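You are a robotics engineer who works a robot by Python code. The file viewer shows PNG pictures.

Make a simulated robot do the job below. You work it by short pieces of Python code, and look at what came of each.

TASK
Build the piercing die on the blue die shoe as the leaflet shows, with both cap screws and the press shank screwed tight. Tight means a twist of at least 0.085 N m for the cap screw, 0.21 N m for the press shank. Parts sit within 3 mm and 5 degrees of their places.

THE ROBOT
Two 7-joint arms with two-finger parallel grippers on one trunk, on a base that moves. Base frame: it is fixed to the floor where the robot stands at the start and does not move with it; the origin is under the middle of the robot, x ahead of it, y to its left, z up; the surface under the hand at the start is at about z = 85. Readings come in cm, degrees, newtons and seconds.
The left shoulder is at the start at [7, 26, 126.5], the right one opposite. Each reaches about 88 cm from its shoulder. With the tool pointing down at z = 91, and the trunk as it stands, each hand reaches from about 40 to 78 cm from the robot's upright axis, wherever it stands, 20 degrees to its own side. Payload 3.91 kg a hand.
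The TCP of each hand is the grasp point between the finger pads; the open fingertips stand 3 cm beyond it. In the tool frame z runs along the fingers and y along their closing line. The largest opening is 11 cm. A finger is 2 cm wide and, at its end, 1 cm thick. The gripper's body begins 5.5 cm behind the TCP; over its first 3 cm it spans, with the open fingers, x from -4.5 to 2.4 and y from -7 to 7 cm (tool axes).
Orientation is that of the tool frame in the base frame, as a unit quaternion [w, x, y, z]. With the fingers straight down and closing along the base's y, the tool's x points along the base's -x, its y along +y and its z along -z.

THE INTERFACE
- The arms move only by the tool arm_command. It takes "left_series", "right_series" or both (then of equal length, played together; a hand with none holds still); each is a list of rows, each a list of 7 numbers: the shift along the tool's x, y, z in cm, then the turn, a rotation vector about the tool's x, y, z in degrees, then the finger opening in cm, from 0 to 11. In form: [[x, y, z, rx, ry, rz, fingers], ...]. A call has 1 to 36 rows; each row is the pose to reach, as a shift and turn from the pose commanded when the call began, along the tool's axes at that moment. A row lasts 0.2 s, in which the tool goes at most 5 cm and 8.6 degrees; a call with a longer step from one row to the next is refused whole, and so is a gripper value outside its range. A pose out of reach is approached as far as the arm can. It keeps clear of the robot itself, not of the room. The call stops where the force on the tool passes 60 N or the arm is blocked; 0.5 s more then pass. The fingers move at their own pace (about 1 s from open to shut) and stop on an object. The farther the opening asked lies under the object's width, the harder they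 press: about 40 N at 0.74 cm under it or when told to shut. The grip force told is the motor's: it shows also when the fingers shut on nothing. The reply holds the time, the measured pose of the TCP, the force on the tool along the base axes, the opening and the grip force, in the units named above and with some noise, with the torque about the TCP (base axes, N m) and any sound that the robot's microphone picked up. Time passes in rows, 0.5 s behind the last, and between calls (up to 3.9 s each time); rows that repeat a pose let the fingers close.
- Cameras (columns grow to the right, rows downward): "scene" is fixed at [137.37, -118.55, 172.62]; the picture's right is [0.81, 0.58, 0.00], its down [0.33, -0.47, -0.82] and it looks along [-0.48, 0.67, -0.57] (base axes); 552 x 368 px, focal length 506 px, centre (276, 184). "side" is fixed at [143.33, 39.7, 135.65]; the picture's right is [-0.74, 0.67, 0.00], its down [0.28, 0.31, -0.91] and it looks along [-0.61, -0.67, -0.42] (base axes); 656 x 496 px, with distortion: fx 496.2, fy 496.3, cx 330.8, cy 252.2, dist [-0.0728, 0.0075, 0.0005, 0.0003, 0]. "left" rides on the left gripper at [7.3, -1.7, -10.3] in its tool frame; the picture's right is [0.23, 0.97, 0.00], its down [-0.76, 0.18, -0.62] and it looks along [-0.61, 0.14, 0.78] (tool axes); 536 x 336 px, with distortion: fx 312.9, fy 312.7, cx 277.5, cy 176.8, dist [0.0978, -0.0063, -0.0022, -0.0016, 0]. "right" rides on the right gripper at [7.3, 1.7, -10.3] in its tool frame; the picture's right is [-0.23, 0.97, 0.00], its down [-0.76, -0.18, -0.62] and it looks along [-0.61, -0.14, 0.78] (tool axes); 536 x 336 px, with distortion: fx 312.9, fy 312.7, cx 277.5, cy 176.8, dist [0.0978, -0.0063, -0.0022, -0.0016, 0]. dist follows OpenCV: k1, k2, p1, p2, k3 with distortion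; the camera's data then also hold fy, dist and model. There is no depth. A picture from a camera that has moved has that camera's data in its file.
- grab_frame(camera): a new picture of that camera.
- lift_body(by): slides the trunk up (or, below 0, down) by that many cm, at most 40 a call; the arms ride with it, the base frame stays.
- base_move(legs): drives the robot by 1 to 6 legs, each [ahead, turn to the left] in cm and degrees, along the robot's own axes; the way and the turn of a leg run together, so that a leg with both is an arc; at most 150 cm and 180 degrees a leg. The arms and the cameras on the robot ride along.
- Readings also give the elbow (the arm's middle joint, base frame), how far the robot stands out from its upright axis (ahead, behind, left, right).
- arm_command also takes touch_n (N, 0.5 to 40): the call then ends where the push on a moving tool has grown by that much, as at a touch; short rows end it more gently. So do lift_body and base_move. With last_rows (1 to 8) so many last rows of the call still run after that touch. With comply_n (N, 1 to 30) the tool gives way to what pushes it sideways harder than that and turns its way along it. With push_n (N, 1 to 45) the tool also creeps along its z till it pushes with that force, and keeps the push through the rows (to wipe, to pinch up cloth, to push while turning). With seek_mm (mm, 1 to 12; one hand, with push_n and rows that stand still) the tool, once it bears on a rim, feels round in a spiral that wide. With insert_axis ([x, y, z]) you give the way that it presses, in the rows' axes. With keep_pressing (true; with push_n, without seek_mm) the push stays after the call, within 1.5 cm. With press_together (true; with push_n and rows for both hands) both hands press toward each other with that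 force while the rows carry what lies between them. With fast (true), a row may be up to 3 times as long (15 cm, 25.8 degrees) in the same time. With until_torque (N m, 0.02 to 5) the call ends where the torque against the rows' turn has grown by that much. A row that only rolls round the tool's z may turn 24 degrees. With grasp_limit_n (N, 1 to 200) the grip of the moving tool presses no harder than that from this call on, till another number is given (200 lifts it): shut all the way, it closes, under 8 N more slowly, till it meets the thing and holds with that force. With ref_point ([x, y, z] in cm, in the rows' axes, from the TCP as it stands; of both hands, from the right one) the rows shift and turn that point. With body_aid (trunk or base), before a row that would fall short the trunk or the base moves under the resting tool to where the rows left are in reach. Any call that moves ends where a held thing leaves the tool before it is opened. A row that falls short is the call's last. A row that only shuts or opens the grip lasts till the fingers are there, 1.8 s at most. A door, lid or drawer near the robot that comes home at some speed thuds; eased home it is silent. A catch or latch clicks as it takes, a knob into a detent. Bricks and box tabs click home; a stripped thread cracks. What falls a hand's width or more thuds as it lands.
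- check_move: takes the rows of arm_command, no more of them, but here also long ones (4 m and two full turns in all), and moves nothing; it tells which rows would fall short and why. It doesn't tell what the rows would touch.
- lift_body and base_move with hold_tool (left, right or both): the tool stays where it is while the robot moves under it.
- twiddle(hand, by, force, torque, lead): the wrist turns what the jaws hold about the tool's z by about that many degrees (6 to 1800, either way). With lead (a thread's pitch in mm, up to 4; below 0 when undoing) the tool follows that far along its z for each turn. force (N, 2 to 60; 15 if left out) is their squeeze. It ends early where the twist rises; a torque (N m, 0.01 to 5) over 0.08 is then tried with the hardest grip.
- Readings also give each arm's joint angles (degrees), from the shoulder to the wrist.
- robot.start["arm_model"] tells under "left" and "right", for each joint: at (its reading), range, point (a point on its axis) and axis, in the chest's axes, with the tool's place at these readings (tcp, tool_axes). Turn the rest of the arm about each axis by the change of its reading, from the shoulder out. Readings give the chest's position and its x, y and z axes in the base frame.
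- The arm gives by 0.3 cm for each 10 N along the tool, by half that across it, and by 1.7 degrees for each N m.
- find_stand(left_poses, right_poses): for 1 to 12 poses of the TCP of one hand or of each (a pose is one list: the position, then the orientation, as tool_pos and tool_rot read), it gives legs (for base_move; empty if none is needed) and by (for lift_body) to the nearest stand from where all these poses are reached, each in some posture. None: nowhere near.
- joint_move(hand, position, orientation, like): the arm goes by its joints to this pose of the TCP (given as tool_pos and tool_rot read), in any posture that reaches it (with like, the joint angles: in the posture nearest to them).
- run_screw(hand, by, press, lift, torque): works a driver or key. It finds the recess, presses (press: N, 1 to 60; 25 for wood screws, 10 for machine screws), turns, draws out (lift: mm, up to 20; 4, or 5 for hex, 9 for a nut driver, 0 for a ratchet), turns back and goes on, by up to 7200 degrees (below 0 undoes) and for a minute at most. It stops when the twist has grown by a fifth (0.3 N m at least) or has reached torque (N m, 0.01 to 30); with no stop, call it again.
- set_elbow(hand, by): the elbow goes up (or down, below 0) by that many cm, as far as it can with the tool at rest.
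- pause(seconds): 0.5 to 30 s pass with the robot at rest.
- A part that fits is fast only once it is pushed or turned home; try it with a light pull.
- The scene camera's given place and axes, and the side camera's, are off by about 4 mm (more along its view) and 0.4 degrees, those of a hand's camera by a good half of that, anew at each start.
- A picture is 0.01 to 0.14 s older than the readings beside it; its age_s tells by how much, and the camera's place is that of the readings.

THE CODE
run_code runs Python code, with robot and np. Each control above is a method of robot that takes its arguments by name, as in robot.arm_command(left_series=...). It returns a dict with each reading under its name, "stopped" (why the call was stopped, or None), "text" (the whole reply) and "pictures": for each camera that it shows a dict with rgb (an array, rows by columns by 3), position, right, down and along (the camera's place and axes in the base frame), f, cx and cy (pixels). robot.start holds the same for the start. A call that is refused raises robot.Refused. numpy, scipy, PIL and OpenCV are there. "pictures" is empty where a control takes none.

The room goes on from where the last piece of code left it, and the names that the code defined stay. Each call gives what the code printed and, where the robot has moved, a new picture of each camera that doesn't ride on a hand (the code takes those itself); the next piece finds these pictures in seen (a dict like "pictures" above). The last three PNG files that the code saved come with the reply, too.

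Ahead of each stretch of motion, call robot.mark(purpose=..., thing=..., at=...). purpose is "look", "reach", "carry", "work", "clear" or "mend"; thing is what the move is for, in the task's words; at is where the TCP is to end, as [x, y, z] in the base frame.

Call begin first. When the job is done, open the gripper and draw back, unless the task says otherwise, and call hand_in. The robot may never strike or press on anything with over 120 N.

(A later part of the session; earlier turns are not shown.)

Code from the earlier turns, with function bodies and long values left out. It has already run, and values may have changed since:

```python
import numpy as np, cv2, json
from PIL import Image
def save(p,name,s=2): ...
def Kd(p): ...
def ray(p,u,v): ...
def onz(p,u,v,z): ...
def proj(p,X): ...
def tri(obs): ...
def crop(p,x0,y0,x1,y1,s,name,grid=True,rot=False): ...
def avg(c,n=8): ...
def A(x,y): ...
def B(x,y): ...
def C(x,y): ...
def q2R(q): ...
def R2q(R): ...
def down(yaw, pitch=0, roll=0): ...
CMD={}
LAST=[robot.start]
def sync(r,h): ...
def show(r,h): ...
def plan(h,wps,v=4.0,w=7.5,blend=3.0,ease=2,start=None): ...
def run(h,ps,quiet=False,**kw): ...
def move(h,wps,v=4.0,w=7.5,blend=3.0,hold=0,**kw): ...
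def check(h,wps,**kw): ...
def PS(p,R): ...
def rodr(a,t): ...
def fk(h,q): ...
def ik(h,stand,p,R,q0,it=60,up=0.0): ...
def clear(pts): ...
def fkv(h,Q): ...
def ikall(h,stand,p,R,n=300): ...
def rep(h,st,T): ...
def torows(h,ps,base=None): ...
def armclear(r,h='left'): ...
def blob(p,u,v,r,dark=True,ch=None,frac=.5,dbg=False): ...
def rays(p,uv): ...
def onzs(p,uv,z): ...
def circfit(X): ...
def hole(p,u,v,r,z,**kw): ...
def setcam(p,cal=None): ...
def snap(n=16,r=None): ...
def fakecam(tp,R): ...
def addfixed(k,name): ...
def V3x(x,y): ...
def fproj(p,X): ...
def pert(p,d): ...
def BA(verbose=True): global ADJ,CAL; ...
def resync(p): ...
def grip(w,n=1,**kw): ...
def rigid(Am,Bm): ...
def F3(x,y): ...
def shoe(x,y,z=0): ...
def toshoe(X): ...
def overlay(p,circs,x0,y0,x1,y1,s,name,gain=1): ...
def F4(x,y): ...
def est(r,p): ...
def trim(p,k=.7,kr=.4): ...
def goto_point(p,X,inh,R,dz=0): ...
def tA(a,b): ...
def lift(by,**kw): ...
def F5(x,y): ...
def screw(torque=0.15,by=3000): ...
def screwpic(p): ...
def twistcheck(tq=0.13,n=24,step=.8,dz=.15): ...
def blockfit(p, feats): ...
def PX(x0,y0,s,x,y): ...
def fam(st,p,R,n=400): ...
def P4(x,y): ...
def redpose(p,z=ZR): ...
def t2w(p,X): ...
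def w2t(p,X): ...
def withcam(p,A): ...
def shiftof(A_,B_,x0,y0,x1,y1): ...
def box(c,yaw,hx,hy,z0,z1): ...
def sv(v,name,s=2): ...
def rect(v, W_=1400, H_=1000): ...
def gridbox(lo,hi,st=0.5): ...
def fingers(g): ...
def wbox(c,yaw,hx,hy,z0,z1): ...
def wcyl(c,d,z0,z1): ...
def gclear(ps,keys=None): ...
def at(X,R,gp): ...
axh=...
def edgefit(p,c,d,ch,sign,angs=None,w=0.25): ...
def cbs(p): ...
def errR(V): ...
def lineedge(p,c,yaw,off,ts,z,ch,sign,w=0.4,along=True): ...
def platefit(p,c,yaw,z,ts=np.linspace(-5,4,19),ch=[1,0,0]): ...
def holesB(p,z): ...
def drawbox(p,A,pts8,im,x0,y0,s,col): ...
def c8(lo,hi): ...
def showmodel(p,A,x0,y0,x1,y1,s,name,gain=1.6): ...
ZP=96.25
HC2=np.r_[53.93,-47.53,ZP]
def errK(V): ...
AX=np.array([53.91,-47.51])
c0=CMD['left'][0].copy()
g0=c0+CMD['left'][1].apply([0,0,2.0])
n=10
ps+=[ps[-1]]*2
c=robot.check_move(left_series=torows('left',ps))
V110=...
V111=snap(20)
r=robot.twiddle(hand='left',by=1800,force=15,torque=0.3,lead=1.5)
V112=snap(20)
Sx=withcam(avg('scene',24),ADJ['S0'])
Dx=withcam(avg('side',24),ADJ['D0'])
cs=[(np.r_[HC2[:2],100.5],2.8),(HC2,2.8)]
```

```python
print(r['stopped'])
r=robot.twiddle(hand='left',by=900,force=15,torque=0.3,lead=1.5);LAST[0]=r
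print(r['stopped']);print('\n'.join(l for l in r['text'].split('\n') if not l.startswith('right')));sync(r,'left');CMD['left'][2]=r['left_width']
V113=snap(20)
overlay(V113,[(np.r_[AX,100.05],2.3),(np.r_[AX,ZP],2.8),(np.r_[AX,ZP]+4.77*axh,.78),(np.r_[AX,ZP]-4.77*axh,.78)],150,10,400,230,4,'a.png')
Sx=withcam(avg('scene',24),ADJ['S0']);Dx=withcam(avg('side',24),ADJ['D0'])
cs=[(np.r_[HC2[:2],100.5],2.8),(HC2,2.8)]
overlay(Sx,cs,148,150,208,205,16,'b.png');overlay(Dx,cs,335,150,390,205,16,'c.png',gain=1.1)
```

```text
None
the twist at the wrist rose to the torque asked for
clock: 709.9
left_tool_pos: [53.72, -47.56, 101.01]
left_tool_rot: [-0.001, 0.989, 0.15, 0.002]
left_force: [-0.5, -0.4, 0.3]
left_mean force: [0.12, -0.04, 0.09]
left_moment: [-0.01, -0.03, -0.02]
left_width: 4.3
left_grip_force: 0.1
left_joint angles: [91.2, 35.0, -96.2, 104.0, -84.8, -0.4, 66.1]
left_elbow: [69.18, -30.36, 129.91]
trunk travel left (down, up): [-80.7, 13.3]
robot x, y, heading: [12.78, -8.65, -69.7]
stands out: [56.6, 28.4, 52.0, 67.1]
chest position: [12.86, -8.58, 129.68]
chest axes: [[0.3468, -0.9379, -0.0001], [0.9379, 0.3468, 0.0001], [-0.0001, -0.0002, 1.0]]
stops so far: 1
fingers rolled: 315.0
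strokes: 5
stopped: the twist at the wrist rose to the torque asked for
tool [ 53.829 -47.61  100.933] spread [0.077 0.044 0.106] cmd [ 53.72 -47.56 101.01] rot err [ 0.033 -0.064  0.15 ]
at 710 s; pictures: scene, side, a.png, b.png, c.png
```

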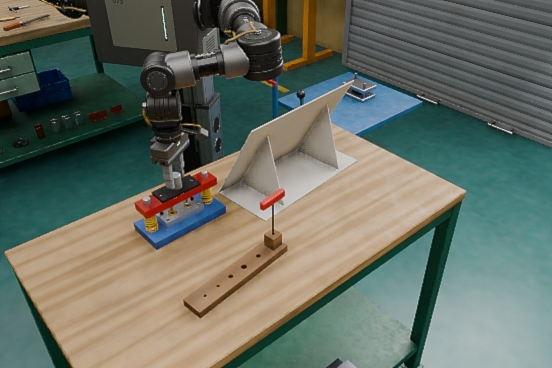

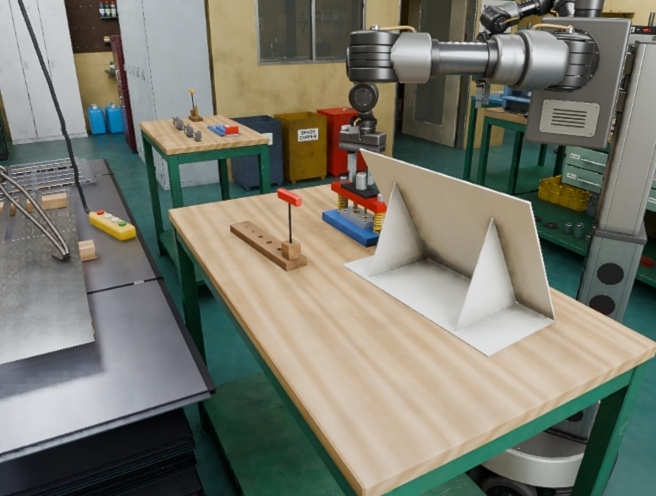

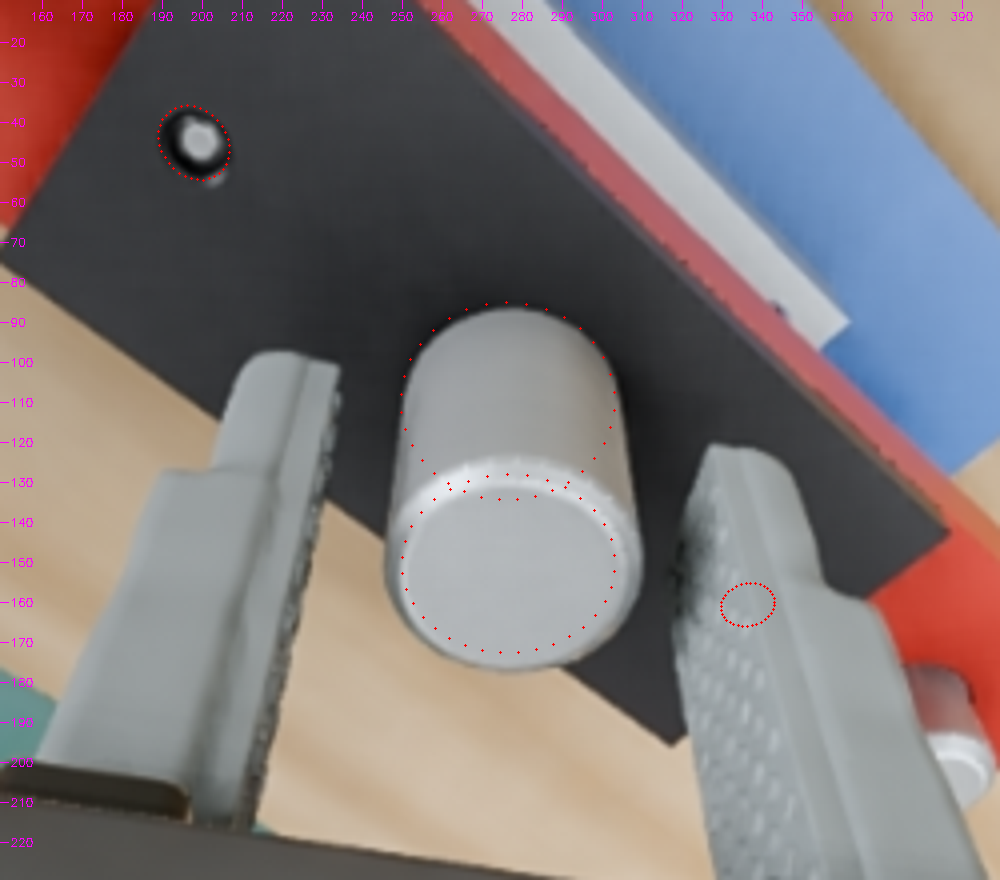

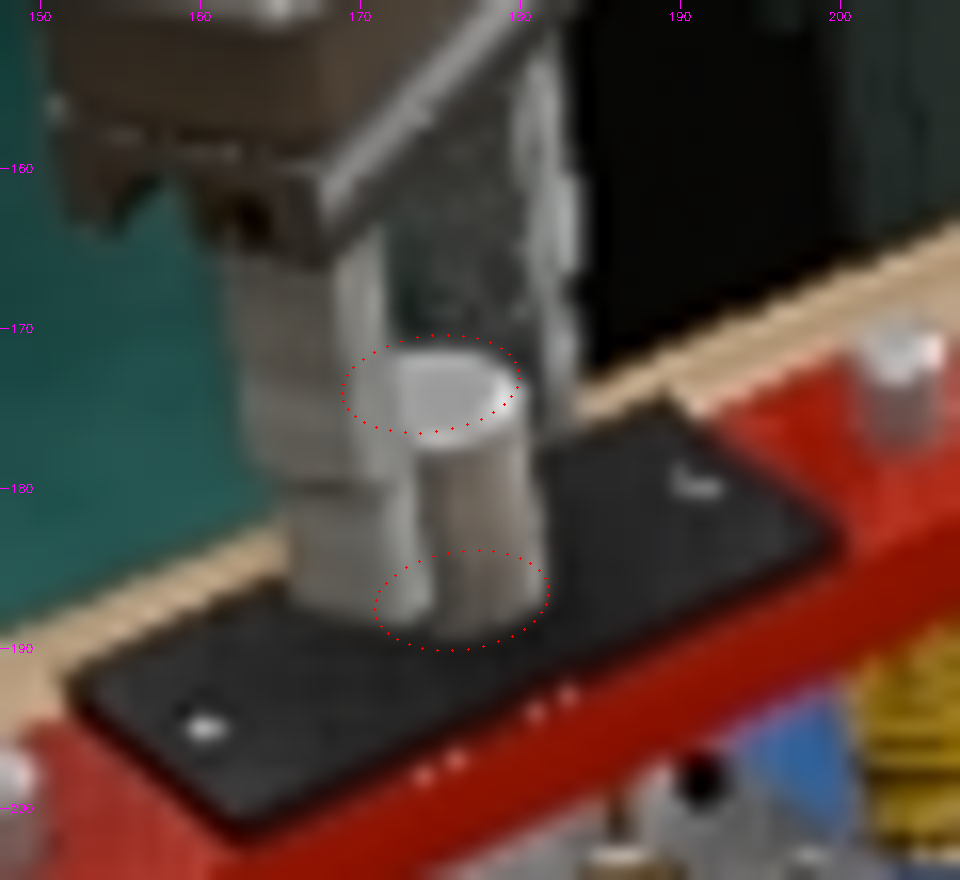

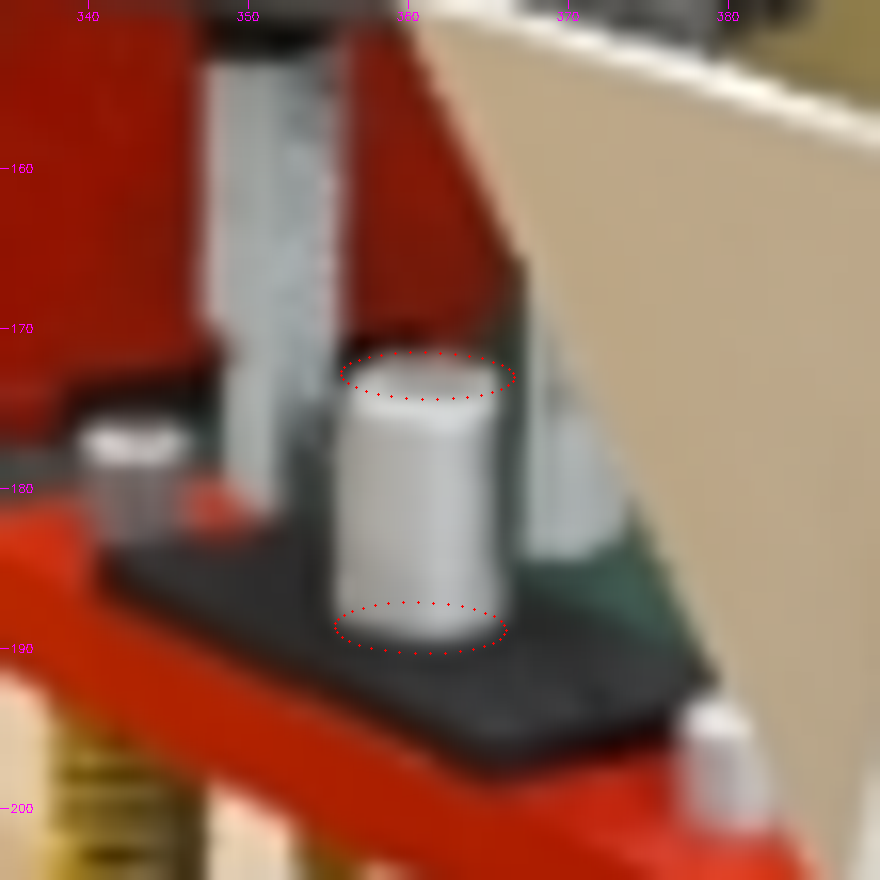

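```python
def fitz(views,c,d,ch,sign,angsf,zs,w=0.2):
    for z in zs:
        o=[edgefit(V,np.r_[c[:2],z],d,ch,sign,angsf(V),w) for V in views]
        print(z,[(np.round(x[0][:2],2).tolist(),float(x[1])) for x in o])
print('pin holes');
for z in (96.1,96.25,96.4):
    o=[]
    for V,sg in ((V110,1),(V111,-1),(V112,1),(V112,-1),(V113,1)):
        c=np.r_[AX-[.04,.04],z]+sg*4.77*axh;px=proj(V,c)[0]
        e=edgefit(V,c,.76,[1,1,1],1,None,0.16);o.append(np.round(e[0]-sg*4.77*axh,2)[:2].tolist())
    print(z,o)
def camang(V,span=70):
    d=np.array(V['position'])[:2]-AX;a=np.degrees(np.arctan2(d[1],d[0]));return np.arange(a-span,a+span,5)
print('shank bottom');fitz([V112,V113],AX-[.04,.04],2.8,[1,1,1],-1,camang,(96.25,96.35,96.45,96.55))
crop(V112,230,40,330,130,9,'a.png');crop(V113,230,60,330,130,9,'b.png')
```

```text
pin holes
96.1 [[53.86, -47.5], [53.9, -47.61], [53.91, -47.53], [53.93, -47.65], [53.88, -47.54]]
96.25 [[53.91, -47.49], [53.85, -47.62], [53.82, -47.55], [53.88, -47.59], [53.94, -47.54]]
96.4 [[53.96, -47.49], [53.81, -47.62], [53.74, -47.57], [53.82, -47.53], [53.99, -47.55]]
shank bottom
96.25 [([53.98, -47.58], 2.82), ([53.85, -47.6], 2.835)]
96.35 [([53.93, -47.57], 2.792), ([53.89, -47.58], 2.819)]
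96.45 [([53.88, -47.56], 2.775), ([53.93, -47.55], 2.794)]
96.55 [([53.82, -47.55], 2.746), ([53.98, -47.52], 2.774)]
at 710 s; pictures: a.png, b.png
```

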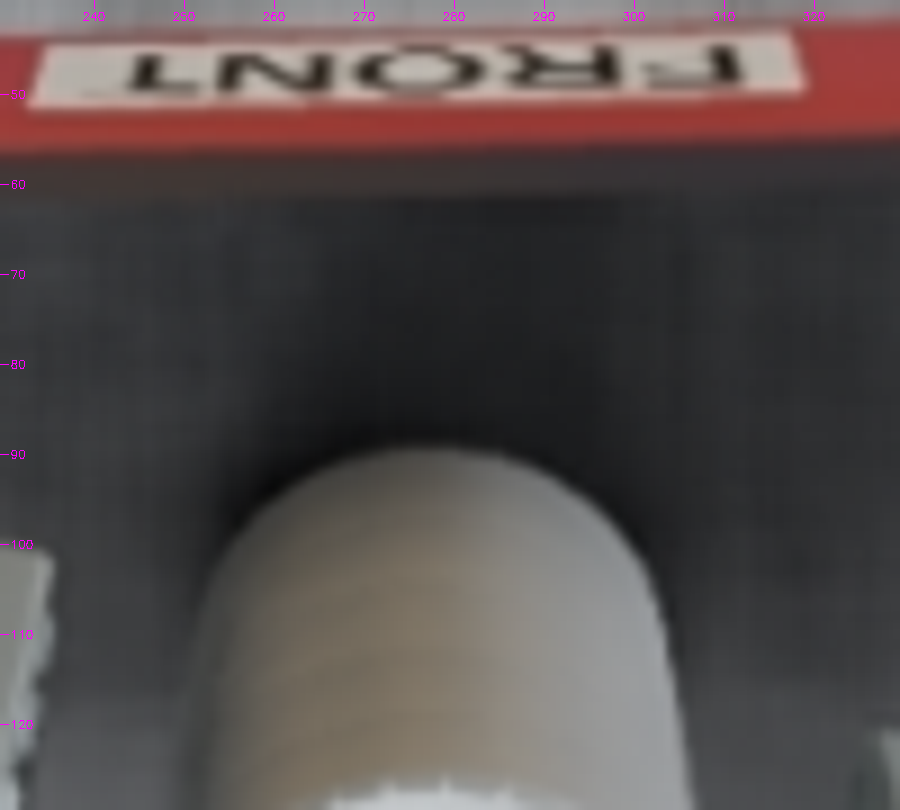

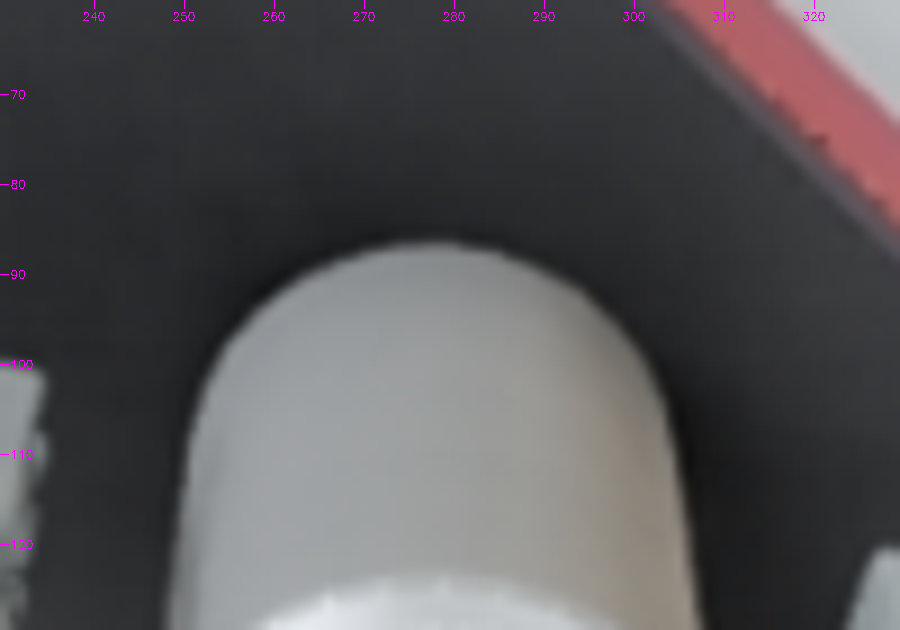

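```python
robot.mark(purpose='work',thing='press shank',at=[float(x) for x in CMD['left'][0]])
r=grip(0.0)
print(r['left_moment'])
r=twistcheck(tq=0.26,n=24,step=0.5,dz=0.0)
print([l for l in r['text'].split('\n') if l.startswith('left_m')])
```

```text
left t 710.9 pos [53.91, -47.68, 100.99] yaw -162.6 z [ 0.003  0.005 -1.   ] F [0.6, 0.9, -0.1] M [0.03, 0.03, 0.01] w 2.69 g 40.2 stopped None
   joints [91.1, 35.1, -96.2, 104.0, -84.8, -0.4, 66.0] elbow [69.14, -30.09, 129.81] chest [12.87, -8.57, 129.68]
    ["left joints allow a turn about the tool's z of: [240.0, -100.0]", 'stops so far: 1']
[0.03, 0.03, 0.01]
left t 712.0 pos [53.92, -47.68, 100.99] yaw -163.1 z [ 0.004  0.003 -1.   ] F [0.6, 0.5, 1.0] M [0.26, -0.03, -0.08] w 2.69 g 40.3 stopped stopped in row 4 (left hand): the torque grew by the amount asked; the commanded pose is now the measured one
   joints [93.7, 34.8, -100.2, 104.5, -81.8, 0.9, 66.0] elbow [68.88, -30.33, 130.83] chest [12.94, -8.61, 129.39]
rolled [-0.114 -0.016  0.453]
["left joints allow a turn about the tool's z of: [240.0, -100.0]", 'stops so far: 1', 'stopped in row 4 (left hand): the torque grew by the amount asked; the commanded pose is now the measured one']
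['left_moment: [0.26, -0.03, -0.08]']
at 712 s; pictures: scene, side
```

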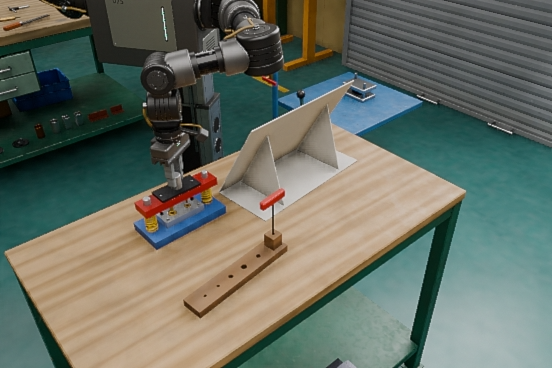

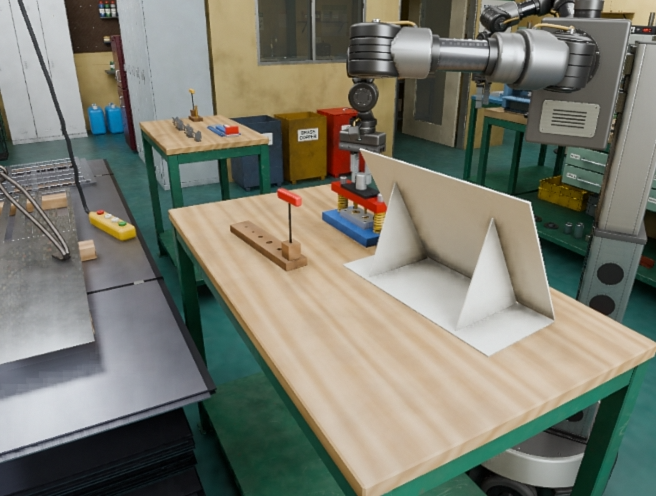

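```python
rows=[[0,0,0,0,0,a,0.0] for a in (0.25,0.5,0.7,0.7,0.7,0.7)]
y0=q2R(LAST[0]['left_tool_rot'])
r=robot.arm_command(left_series=rows,until_torque=0.42);LAST[0]=r;show(r,'left')
print('rolled',np.degrees((y0.inv()*q2R(r['left_tool_rot'])).as_rotvec()))
print([l for l in r['text'].split('\n') if l.startswith('left_m') or 'sound' in l or 'heard' in l])
sync(r,'left')
```

```text
left t 713.7 pos [53.93, -47.69, 100.99] yaw -163.3 z [ 0.006  0.003 -1.   ] F [0.1, 1.0, 1.0] M [0.12, 0.0, 0.2] w 2.69 g 39.7 stopped None
   joints [96.4, 34.3, -105.6, 104.9, -77.3, 2.0, 66.4] elbow [68.56, -30.19, 132.75] chest [12.89, -8.53, 129.93]
rolled [-0.017  0.114  0.227]
['left_mean force: [-0.01, 0.46, 0.6]', 'left_moment: [0.12, 0.0, 0.2]']
at 714 s; pictures: scene, side
```

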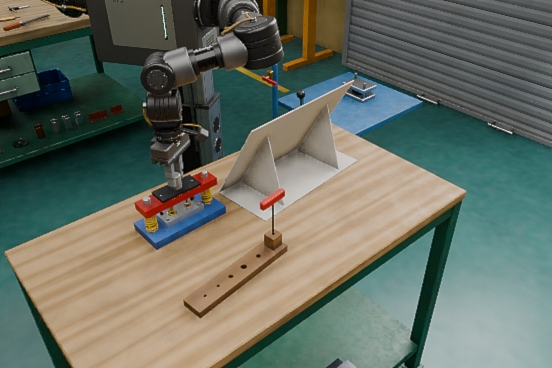

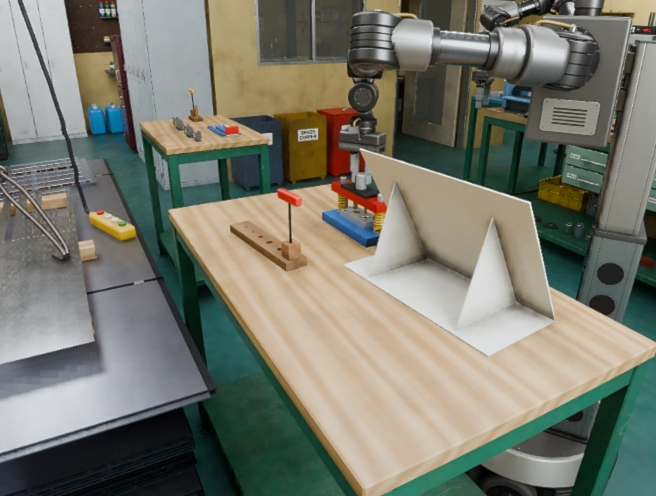

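```python
rows=[[0,0,0,0,0,a,0.0] for a in (0.15,0.28,0.28,0.28)]
y0=q2R(LAST[0]['left_tool_rot'])
r=robot.arm_command(left_series=rows);LAST[0]=r;show(r,'left')
print('rolled',np.degrees((y0.inv()*q2R(r['left_tool_rot'])).as_rotvec()))
print([l for l in r['text'].split('\n') if not any(l.startswith(k) for k in ['clock','right_','trunk','robot x','stands','chest'])])
sync(r,'left')
```

```text
left t 714.6 pos [53.93, -47.68, 100.99] yaw -163.4 z [ 0.006  0.003 -1.   ] F [0.2, 0.1, 0.7] M [0.2, 0.0, 0.21] w 2.69 g 39.7 stopped None
   joints [98.2, 33.8, -109.1, 105.1, -74.5, 2.8, 66.9] elbow [68.75, -30.49, 133.83] chest [12.76, -8.53, 130.11]
rolled [-0.   -0.    0.13]
['left_tool_pos: [53.93, -47.68, 100.99]', 'left_tool_rot: [-0.001, 0.99, 0.144, 0.003]', 'left_force: [0.2, 0.1, 0.7]', 'left_mean force: [0.85, 0.5, 1.46]', 'left_moment: [0.2, 0.0, 0.21]', 'left_width: 2.69', 'left_grip_force: 39.7', 'left_joint angles: [98.2, 33.8, -109.1, 105.1, -74.5, 2.8, 66.9]', 'left_elbow: [68.75, -30.49, 133.83]', "left joints allow a turn about the tool's z of: [240.0, -100.0]", 'stops so far: 1']
at 715 s; pictures: scene, side
```

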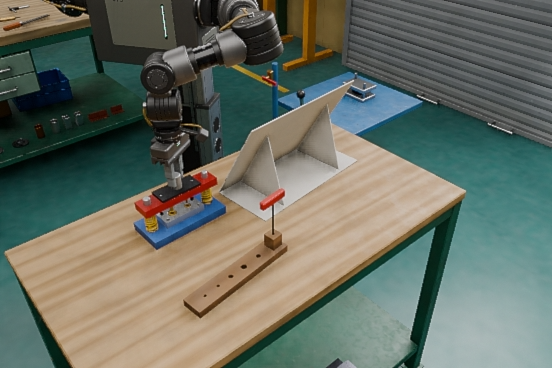

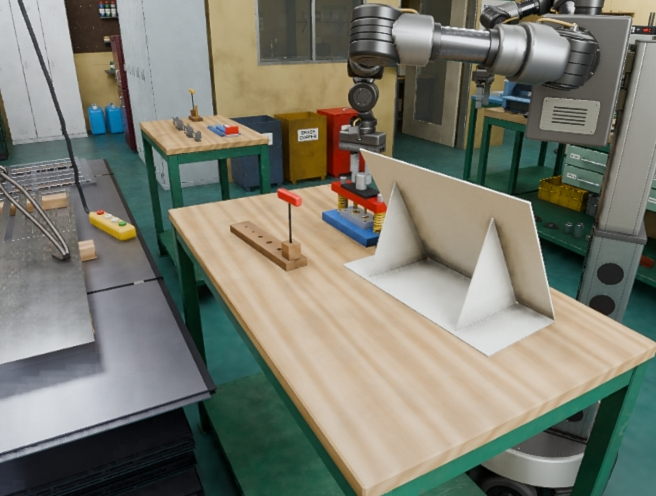

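```python
rows=[[0,0,0,0,0,a,0.0] for a in (0.2,0.4,0.6,0.8,0.8,0.8,0.8)]
y0=q2R(LAST[0]['left_tool_rot'])
r=robot.arm_command(left_series=rows,until_torque=0.2);LAST[0]=r;show(r,'left')
print('rolled',np.degrees((y0.inv()*q2R(r['left_tool_rot'])).as_rotvec()))
print([l for l in r['text'].split('\n') if not any(l.startswith(k) for k in ['clock','right_','trunk','robot x','stands','chest'])])
sync(r,'left')
```

```text
left t 716.5 pos [53.91, -47.68, 100.99] yaw -164.0 z [ 0.006  0.003 -1.   ] F [-1.2, -0.8, 0.6] M [0.3, 0.04, 0.25] w 2.69 g 40.2 stopped None
   joints [101.5, 33.1, -113.5, 105.9, -71.2, 4.6, 67.3] elbow [68.09, -30.43, 135.05] chest [12.87, -8.52, 129.66]
rolled [-0.002  0.001  0.567]
['left_tool_pos: [53.91, -47.68, 100.99]', 'left_tool_rot: [-0.001, 0.99, 0.139, 0.003]', 'left_force: [-1.2, -0.8, 0.6]', 'left_mean force: [-0.22, 0.63, 0.13]', 'left_moment: [0.3, 0.04, 0.25]', 'left_width: 2.69', 'left_grip_force: 40.2', 'left_joint angles: [101.5, 33.1, -113.5, 105.9, -71.2, 4.6, 67.3]', 'left_elbow: [68.09, -30.43, 135.05]', "left joints allow a turn about the tool's z of: [240.0, -100.0]", 'stops so far: 1']
at 717 s; pictures: scene, side
```

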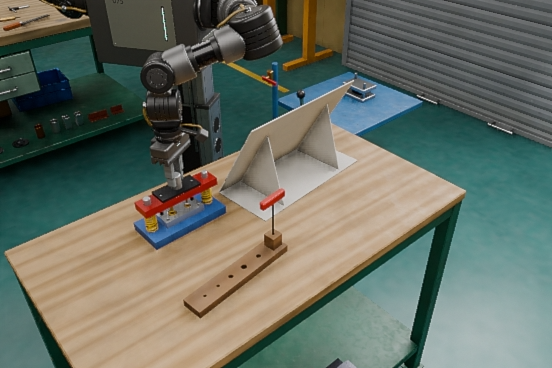

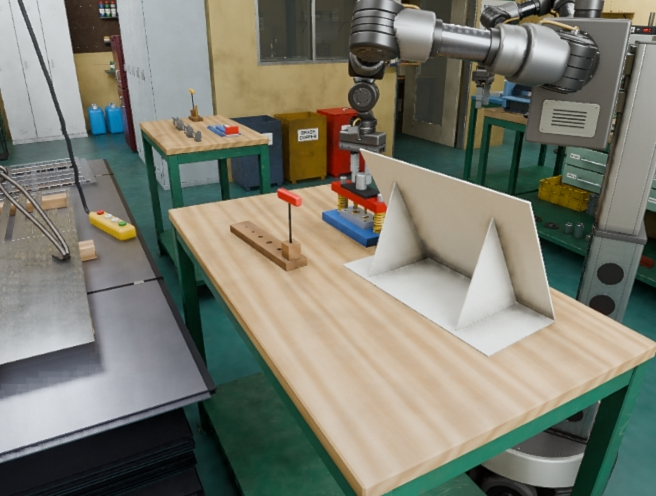

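```python
rows=[[0,0,0,0,0,a,0.0] for a in (0.3,0.6,0.9,1.2,1.2,1.2,1.2)]
y0=q2R(LAST[0]['left_tool_rot'])
r=robot.arm_command(left_series=rows,until_torque=0.17);LAST[0]=r;show(r,'left')
print('rolled',np.degrees((y0.inv()*q2R(r['left_tool_rot'])).as_rotvec()))
print([l for l in r['text'].split('\n') if not any(l.startswith(k) for k in ['clock','right_','trunk','robot x','stands','chest'])])
sync(r,'left')
```

```text
left t 718.8 pos [53.91, -47.68, 100.99] yaw -165.2 z [ 0.006  0.003 -1.   ] F [0.0, 1.9, 1.6] M [-0.13, 0.07, 0.28] w 2.69 g 39.8 stopped None
   joints [101.5, 33.0, -113.6, 105.9, -71.2, 4.6, 66.1] elbow [68.09, -30.43, 135.05] chest [12.87, -8.52, 129.66]
rolled [-0.004  0.     1.166]
['left_tool_pos: [53.91, -47.68, 100.99]', 'left_tool_rot: [-0.001, 0.992, 0.129, 0.003]', 'left_force: [0.0, 1.9, 1.6]', 'left_mean force: [-0.28, 0.92, 0.44]', 'left_moment: [-0.13, 0.07, 0.28]', 'left_width: 2.69', 'left_grip_force: 39.8', 'left_joint angles: [101.5, 33.0, -113.6, 105.9, -71.2, 4.6, 66.1]', 'left_elbow: [68.09, -30.43, 135.05]', "left joints allow a turn about the tool's z of: [240.0, -110.0]", 'stops so far: 1']
at 719 s; pictures: scene, side
```

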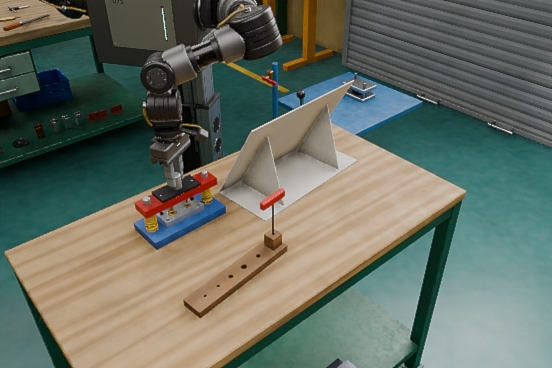

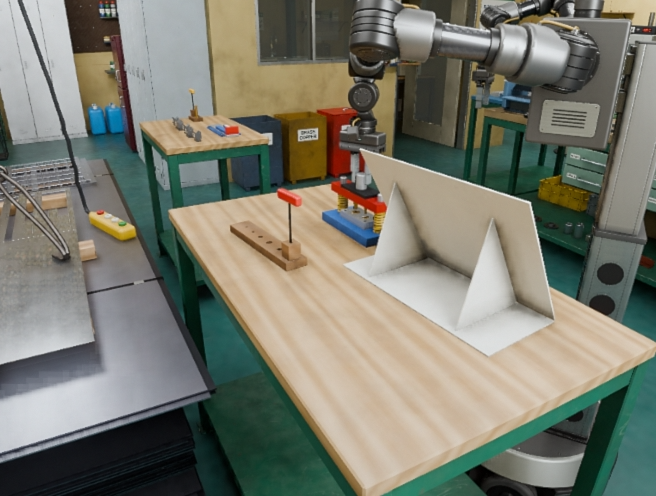

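```python
rows=[[0,0,0,0,0,a,0.0] for a in (0.5,1.0,1.5,2.0,2.5,3.0,3.0,3.0)]
y0=q2R(LAST[0]['left_tool_rot'])
r=robot.arm_command(left_series=rows,until_torque=0.12);LAST[0]=r;show(r,'left')
print('rolled',np.degrees((y0.inv()*q2R(r['left_tool_rot'])).as_rotvec()))
print([l for l in r['text'].split('\n') if not any(l.startswith(k) for k in ['clock','right_','trunk','robot x','stands','chest'])])
sync(r,'left')
if r['left_moment'][2]>=0.26:
    c0=CMD['left'][0].copy();R0_=CMD['left'][1]
    end=np.array([52.0,-54.0,112.0])
    wps=[(c0+[0,0,6],R0_,8.0),(end,R0_,10.0)]
    ps=[(c0,R0_,6.0)]+plan('left',wps,v=2.5,blend=2,start=[c0,R0_,6.0])
    gclear(ps,['leaf','posts','holder'])
    c=robot.check_move(left_series=torows('left',ps));print(c['text'])
    if 'every row' in c['text']:
        robot.mark(purpose='clear',thing='press shank',at=[float(x) for x in end])
        r=run('left',ps)
        V114=snap(20);sv(V114,'a.png',2)
        Sx=withcam(avg('scene',24),ADJ['S0']);Dx=withcam(avg('side',24),ADJ['D0'])
        crop(Sx,125,155,235,255,9,'b.png');crop(Dx,315,160,400,250,11,'c.png')
```

```text
left t 719.9 pos [53.9, -47.68, 100.99] yaw -166.0 z [ 0.006  0.003 -1.   ] F [1.1, -0.1, -0.2] M [0.09, -0.08, 0.01] w 2.69 g 40.2 stopped stopped in row 3 (left hand): the torque grew by the amount asked; the commanded pose is now the measured one
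   joints [101.6, 33.0, -113.6, 106.0, -71.1, 4.6, 65.2] elbow [68.09, -30.43, 135.05] chest [12.88, -8.52, 129.66]
rolled [-0.003  0.     0.81 ]
['left_tool_pos: [53.9, -47.68, 100.99]', 'left_tool_rot: [-0.001, 0.993, 0.122, 0.003]', 'left_force: [1.1, -0.1, -0.2]', 'left_moment: [0.09, -0.08, 0.01]', 'left_width: 2.69', 'left_grip_force: 40.2', 'left_joint angles: [101.6, 33.0, -113.6, 106.0, -71.1, 4.6, 65.2]', 'left_elbow: [68.09, -30.43, 135.05]', "left joints allow a turn about the tool's z of: [240.0, -110.0]", 'stops so far: 1', 'stopped in row 3 (left hand): the torque grew by the amount asked; the commanded pose is now the measured one']
at 720 s; pictures: scene, side
```

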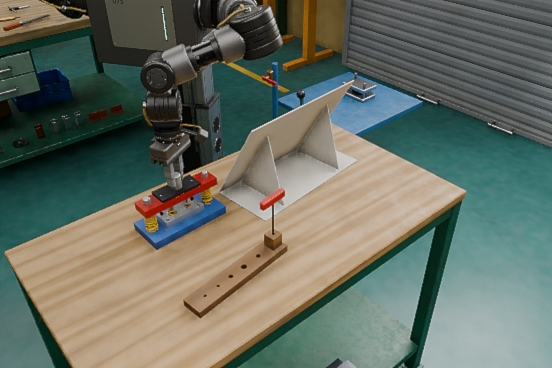

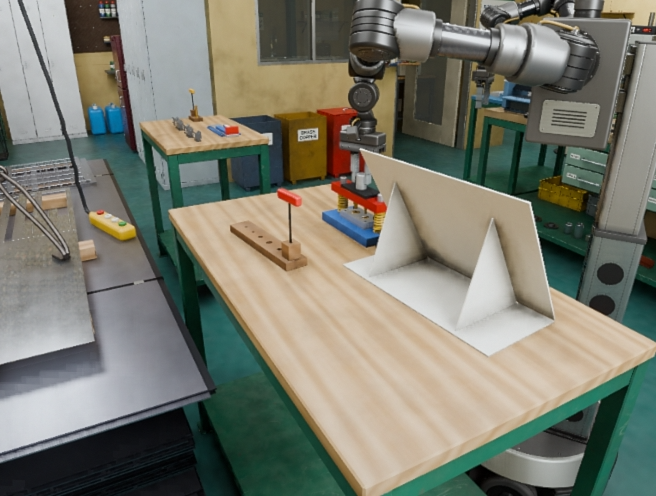

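```python
c0=CMD['left'][0].copy();R0_=CMD['left'][1]
end=np.array([52.0,-54.0,112.0])
wps=[(c0+[0,0,6],R0_,8.0),(end,R0_,10.0)]
ps=[(c0,R0_,6.0)]+plan('left',wps,v=2.5,blend=2,start=[c0,R0_,6.0])
gclear(ps,['leaf','posts','holder'])
c=robot.check_move(left_series=torows('left',ps));print(c['text'])
if 'every row' in c['text']:
    robot.mark(purpose='clear',thing='press shank',at=[float(x) for x in end])
    r=run('left',ps)
    V114=snap(20);sv(V114,'a.png',2)
    Sx=withcam(avg('scene',24),ADJ['S0']);Dx=withcam(avg('side',24),ADJ['D0'])
    crop(Sx,125,155,235,255,9,'b.png');crop(Dx,315,160,400,250,11,'c.png')
```

```text
{'leaf': (8.6, 0), 'posts': (3.9, 0), 'holder': (1.6, 0)}
every row is in reach
left t 723.0 pos [51.86, -53.93, 111.93] yaw -166.0 z [ 0.006  0.003 -1.   ] F [0.5, -1.7, -0.7] M [-0.02, 0.0, -0.02] w 9.99 g 0.0 stopped None
   joints [115.4, 22.8, -117.6, 93.5, -71.8, 22.1, 62.1] elbow [62.39, -32.78, 143.77] chest [12.84, -8.56, 129.74]
    ["left joints allow a turn about the tool's z of: [240.0, -110.0]", 'stops so far: 1']
tool [ 51.906 -53.889 111.934] spread [0.045 0.03  0.066] cmd [ 52. -54. 112.] rot err [-0.017  0.029 -0.082]
at 723 s; pictures: scene, side, a.png, b.png, c.png
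```

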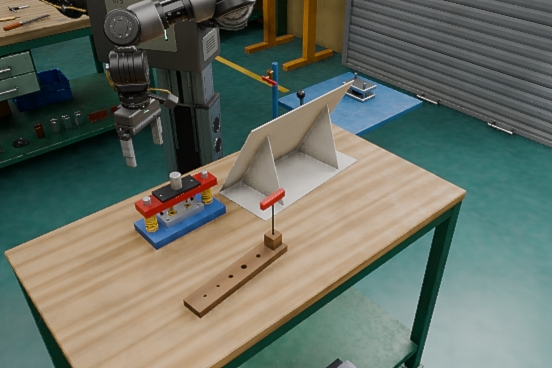

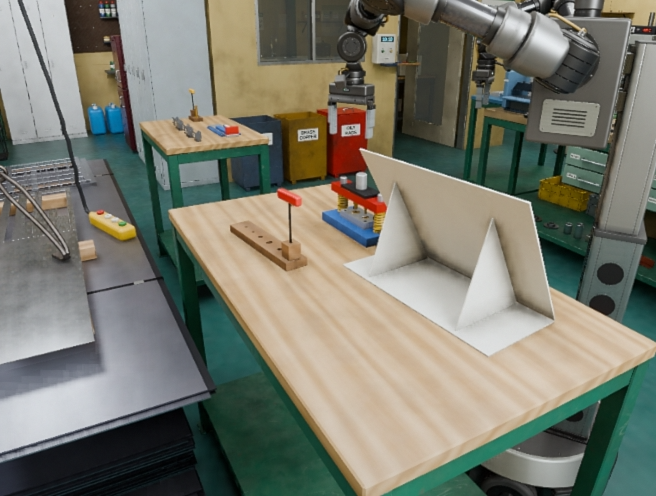

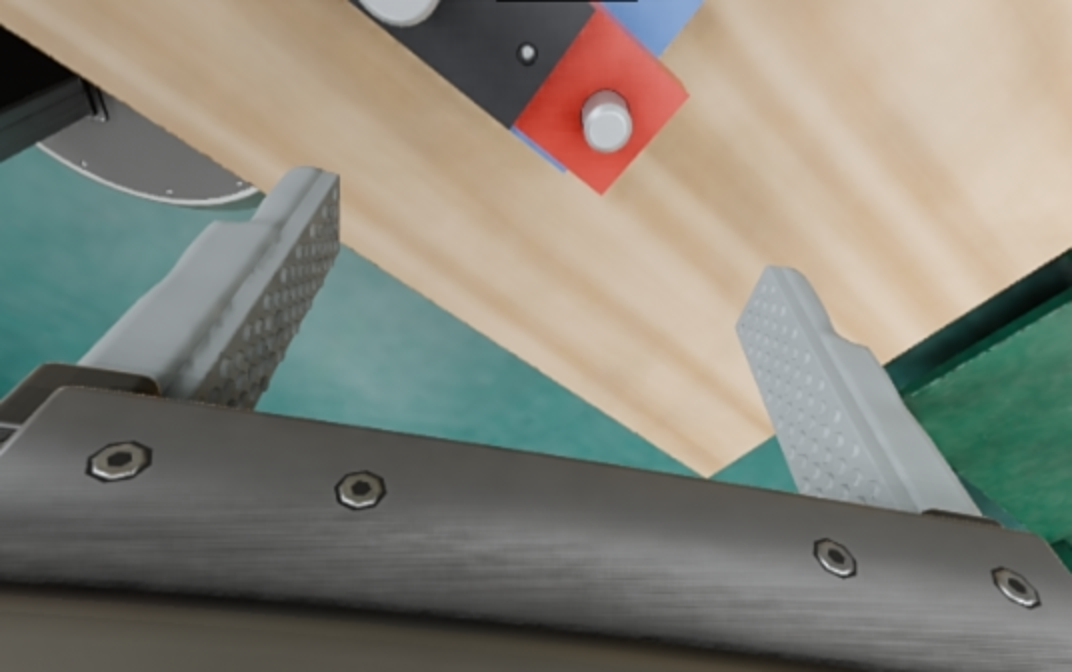

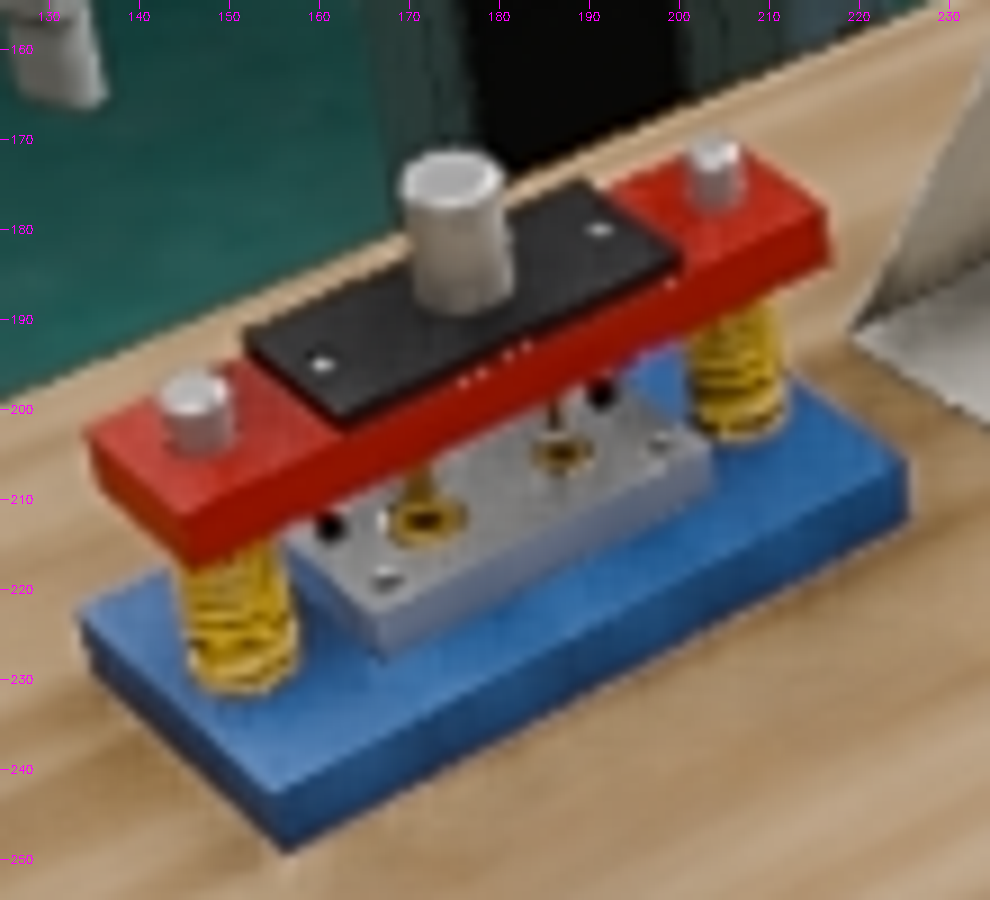

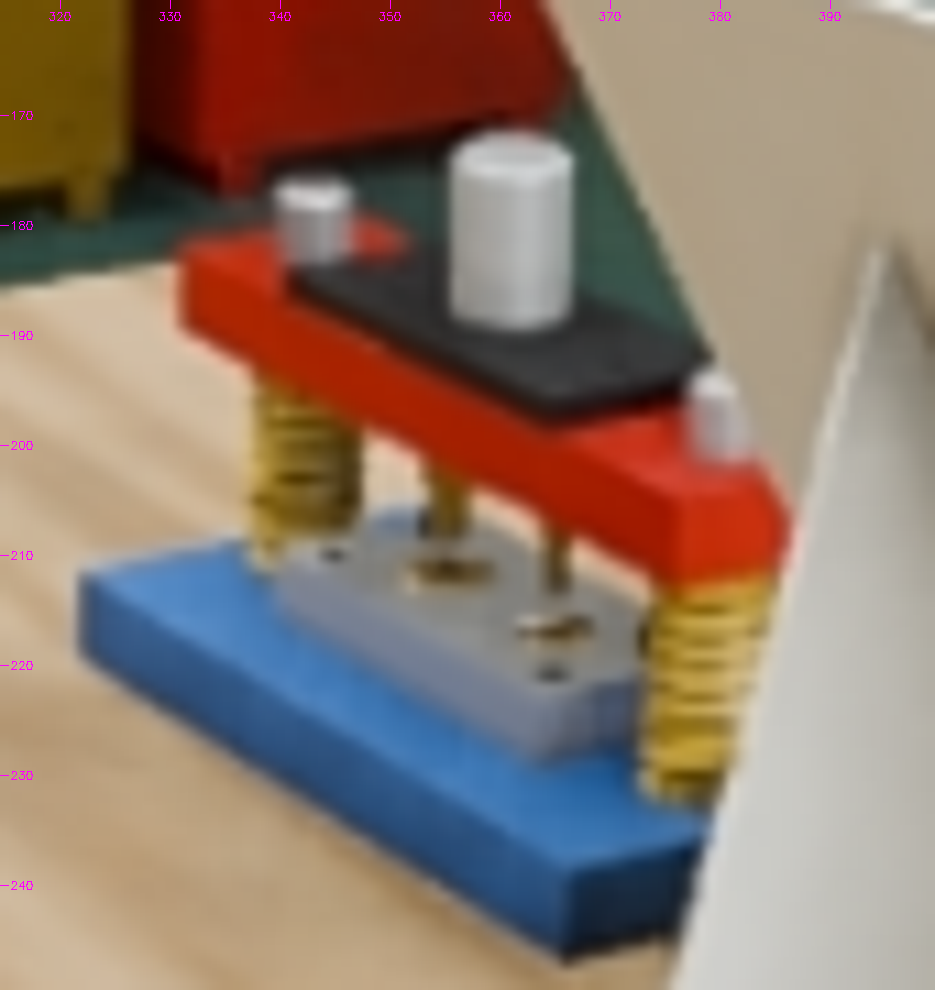

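```python
s0=robot.start['pictures']
def pair(a,b,x0,y0,x1,y1,s,name):
    A_=np.clip(np.asarray(a,float),0,255).astype(np.uint8)[y0:y1,x0:x1];B_=np.clip(np.asarray(b,float),0,255).astype(np.uint8)[y0:y1,x0:x1]
    im=np.vstack([A_,B_]);Image.fromarray(im).resize((im.shape[1]*s,im.shape[0]*s),Image.BICUBIC).save(name)
pair(s0['scene']['rgb'],Sx['rgb'],0,70,480,368,2,'a.png');pair(s0['side']['rgb'],Dx['rgb'],160,130,656,420,2,'b.png')
for nm,cam,im,bx in (('shoe','scene',Sx,(132,225,185,252)),('key','scene',Sx,(256,186,290,214)),('rack','scene',Sx,(180,292,215,320)),('leaflet','scene',Sx,(255,125,345,190))):
    try: print(nm,shiftof(s0[cam],im,*bx))
    except Exception as e: print(nm,'no fit')
```

```text
shoe (array([-0.01,  0.1 ], dtype=float32), 0.894)
key (array([0.06, 0.07], dtype=float32), 0.983)
rack (array([0.12, 0.13], dtype=float32), 0.935)
leaflet (array([0.1 , 0.01], dtype=float32), 0.985)
at 723 s; pictures: a.png, b.png
```

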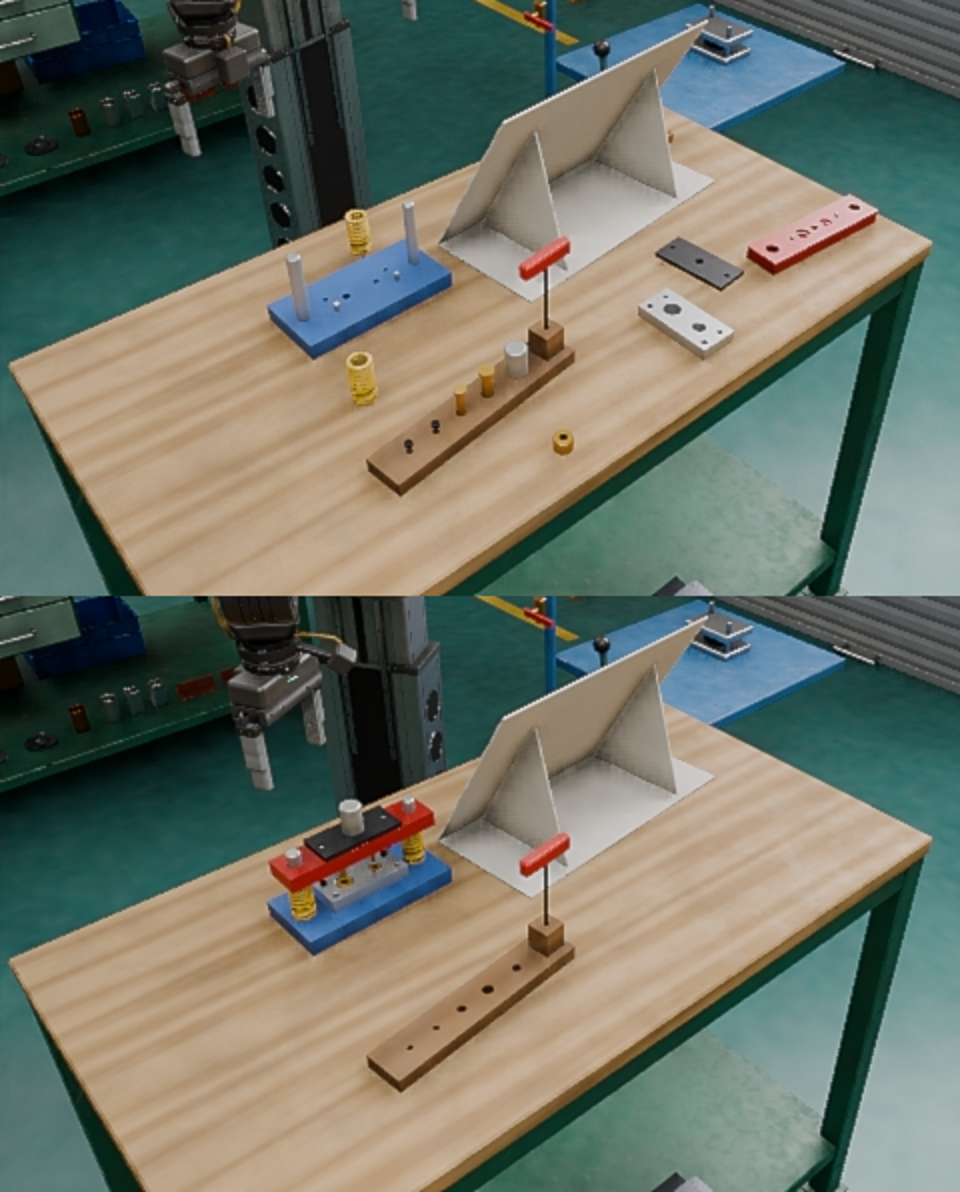

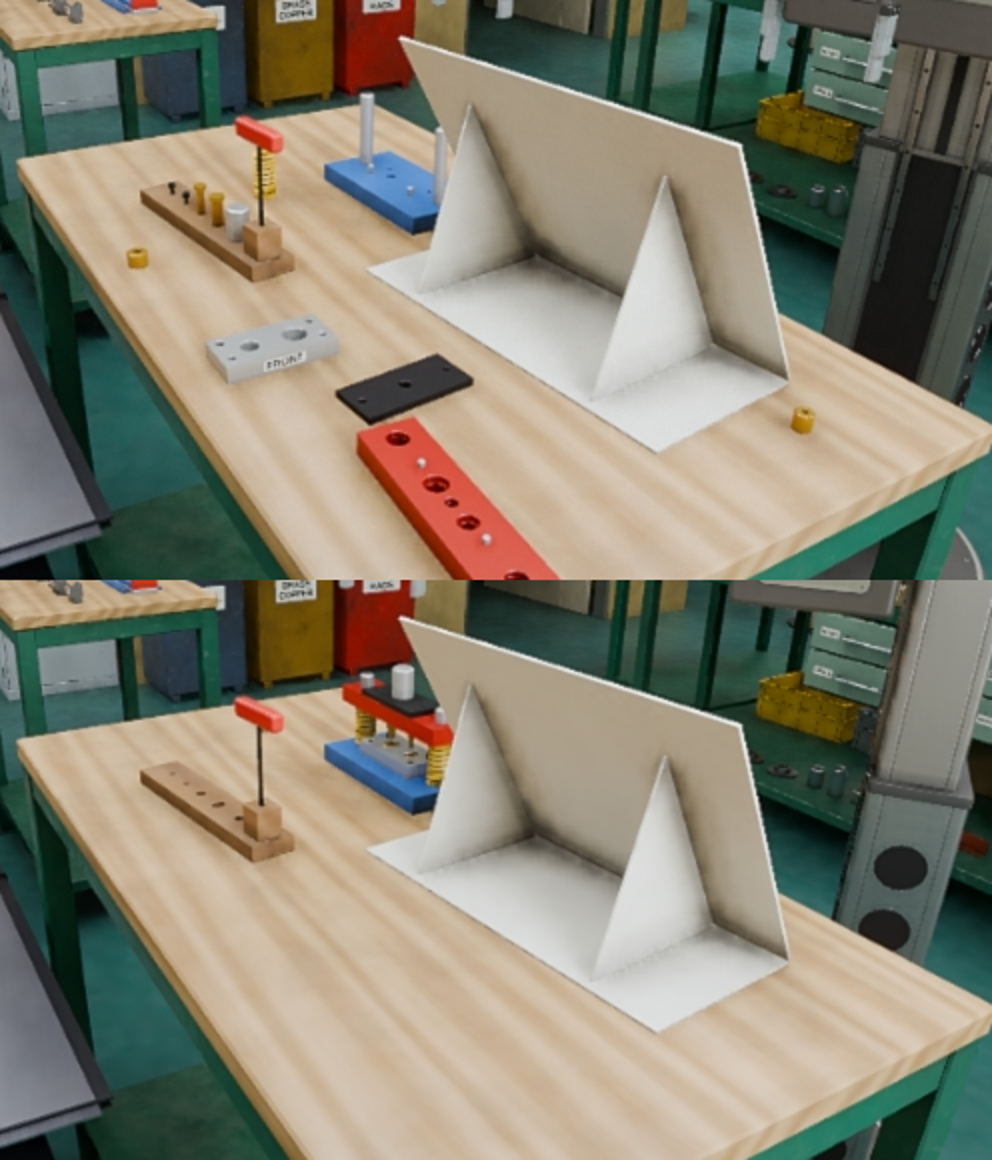

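Request:
hand_in()

```text
Handed in.
```

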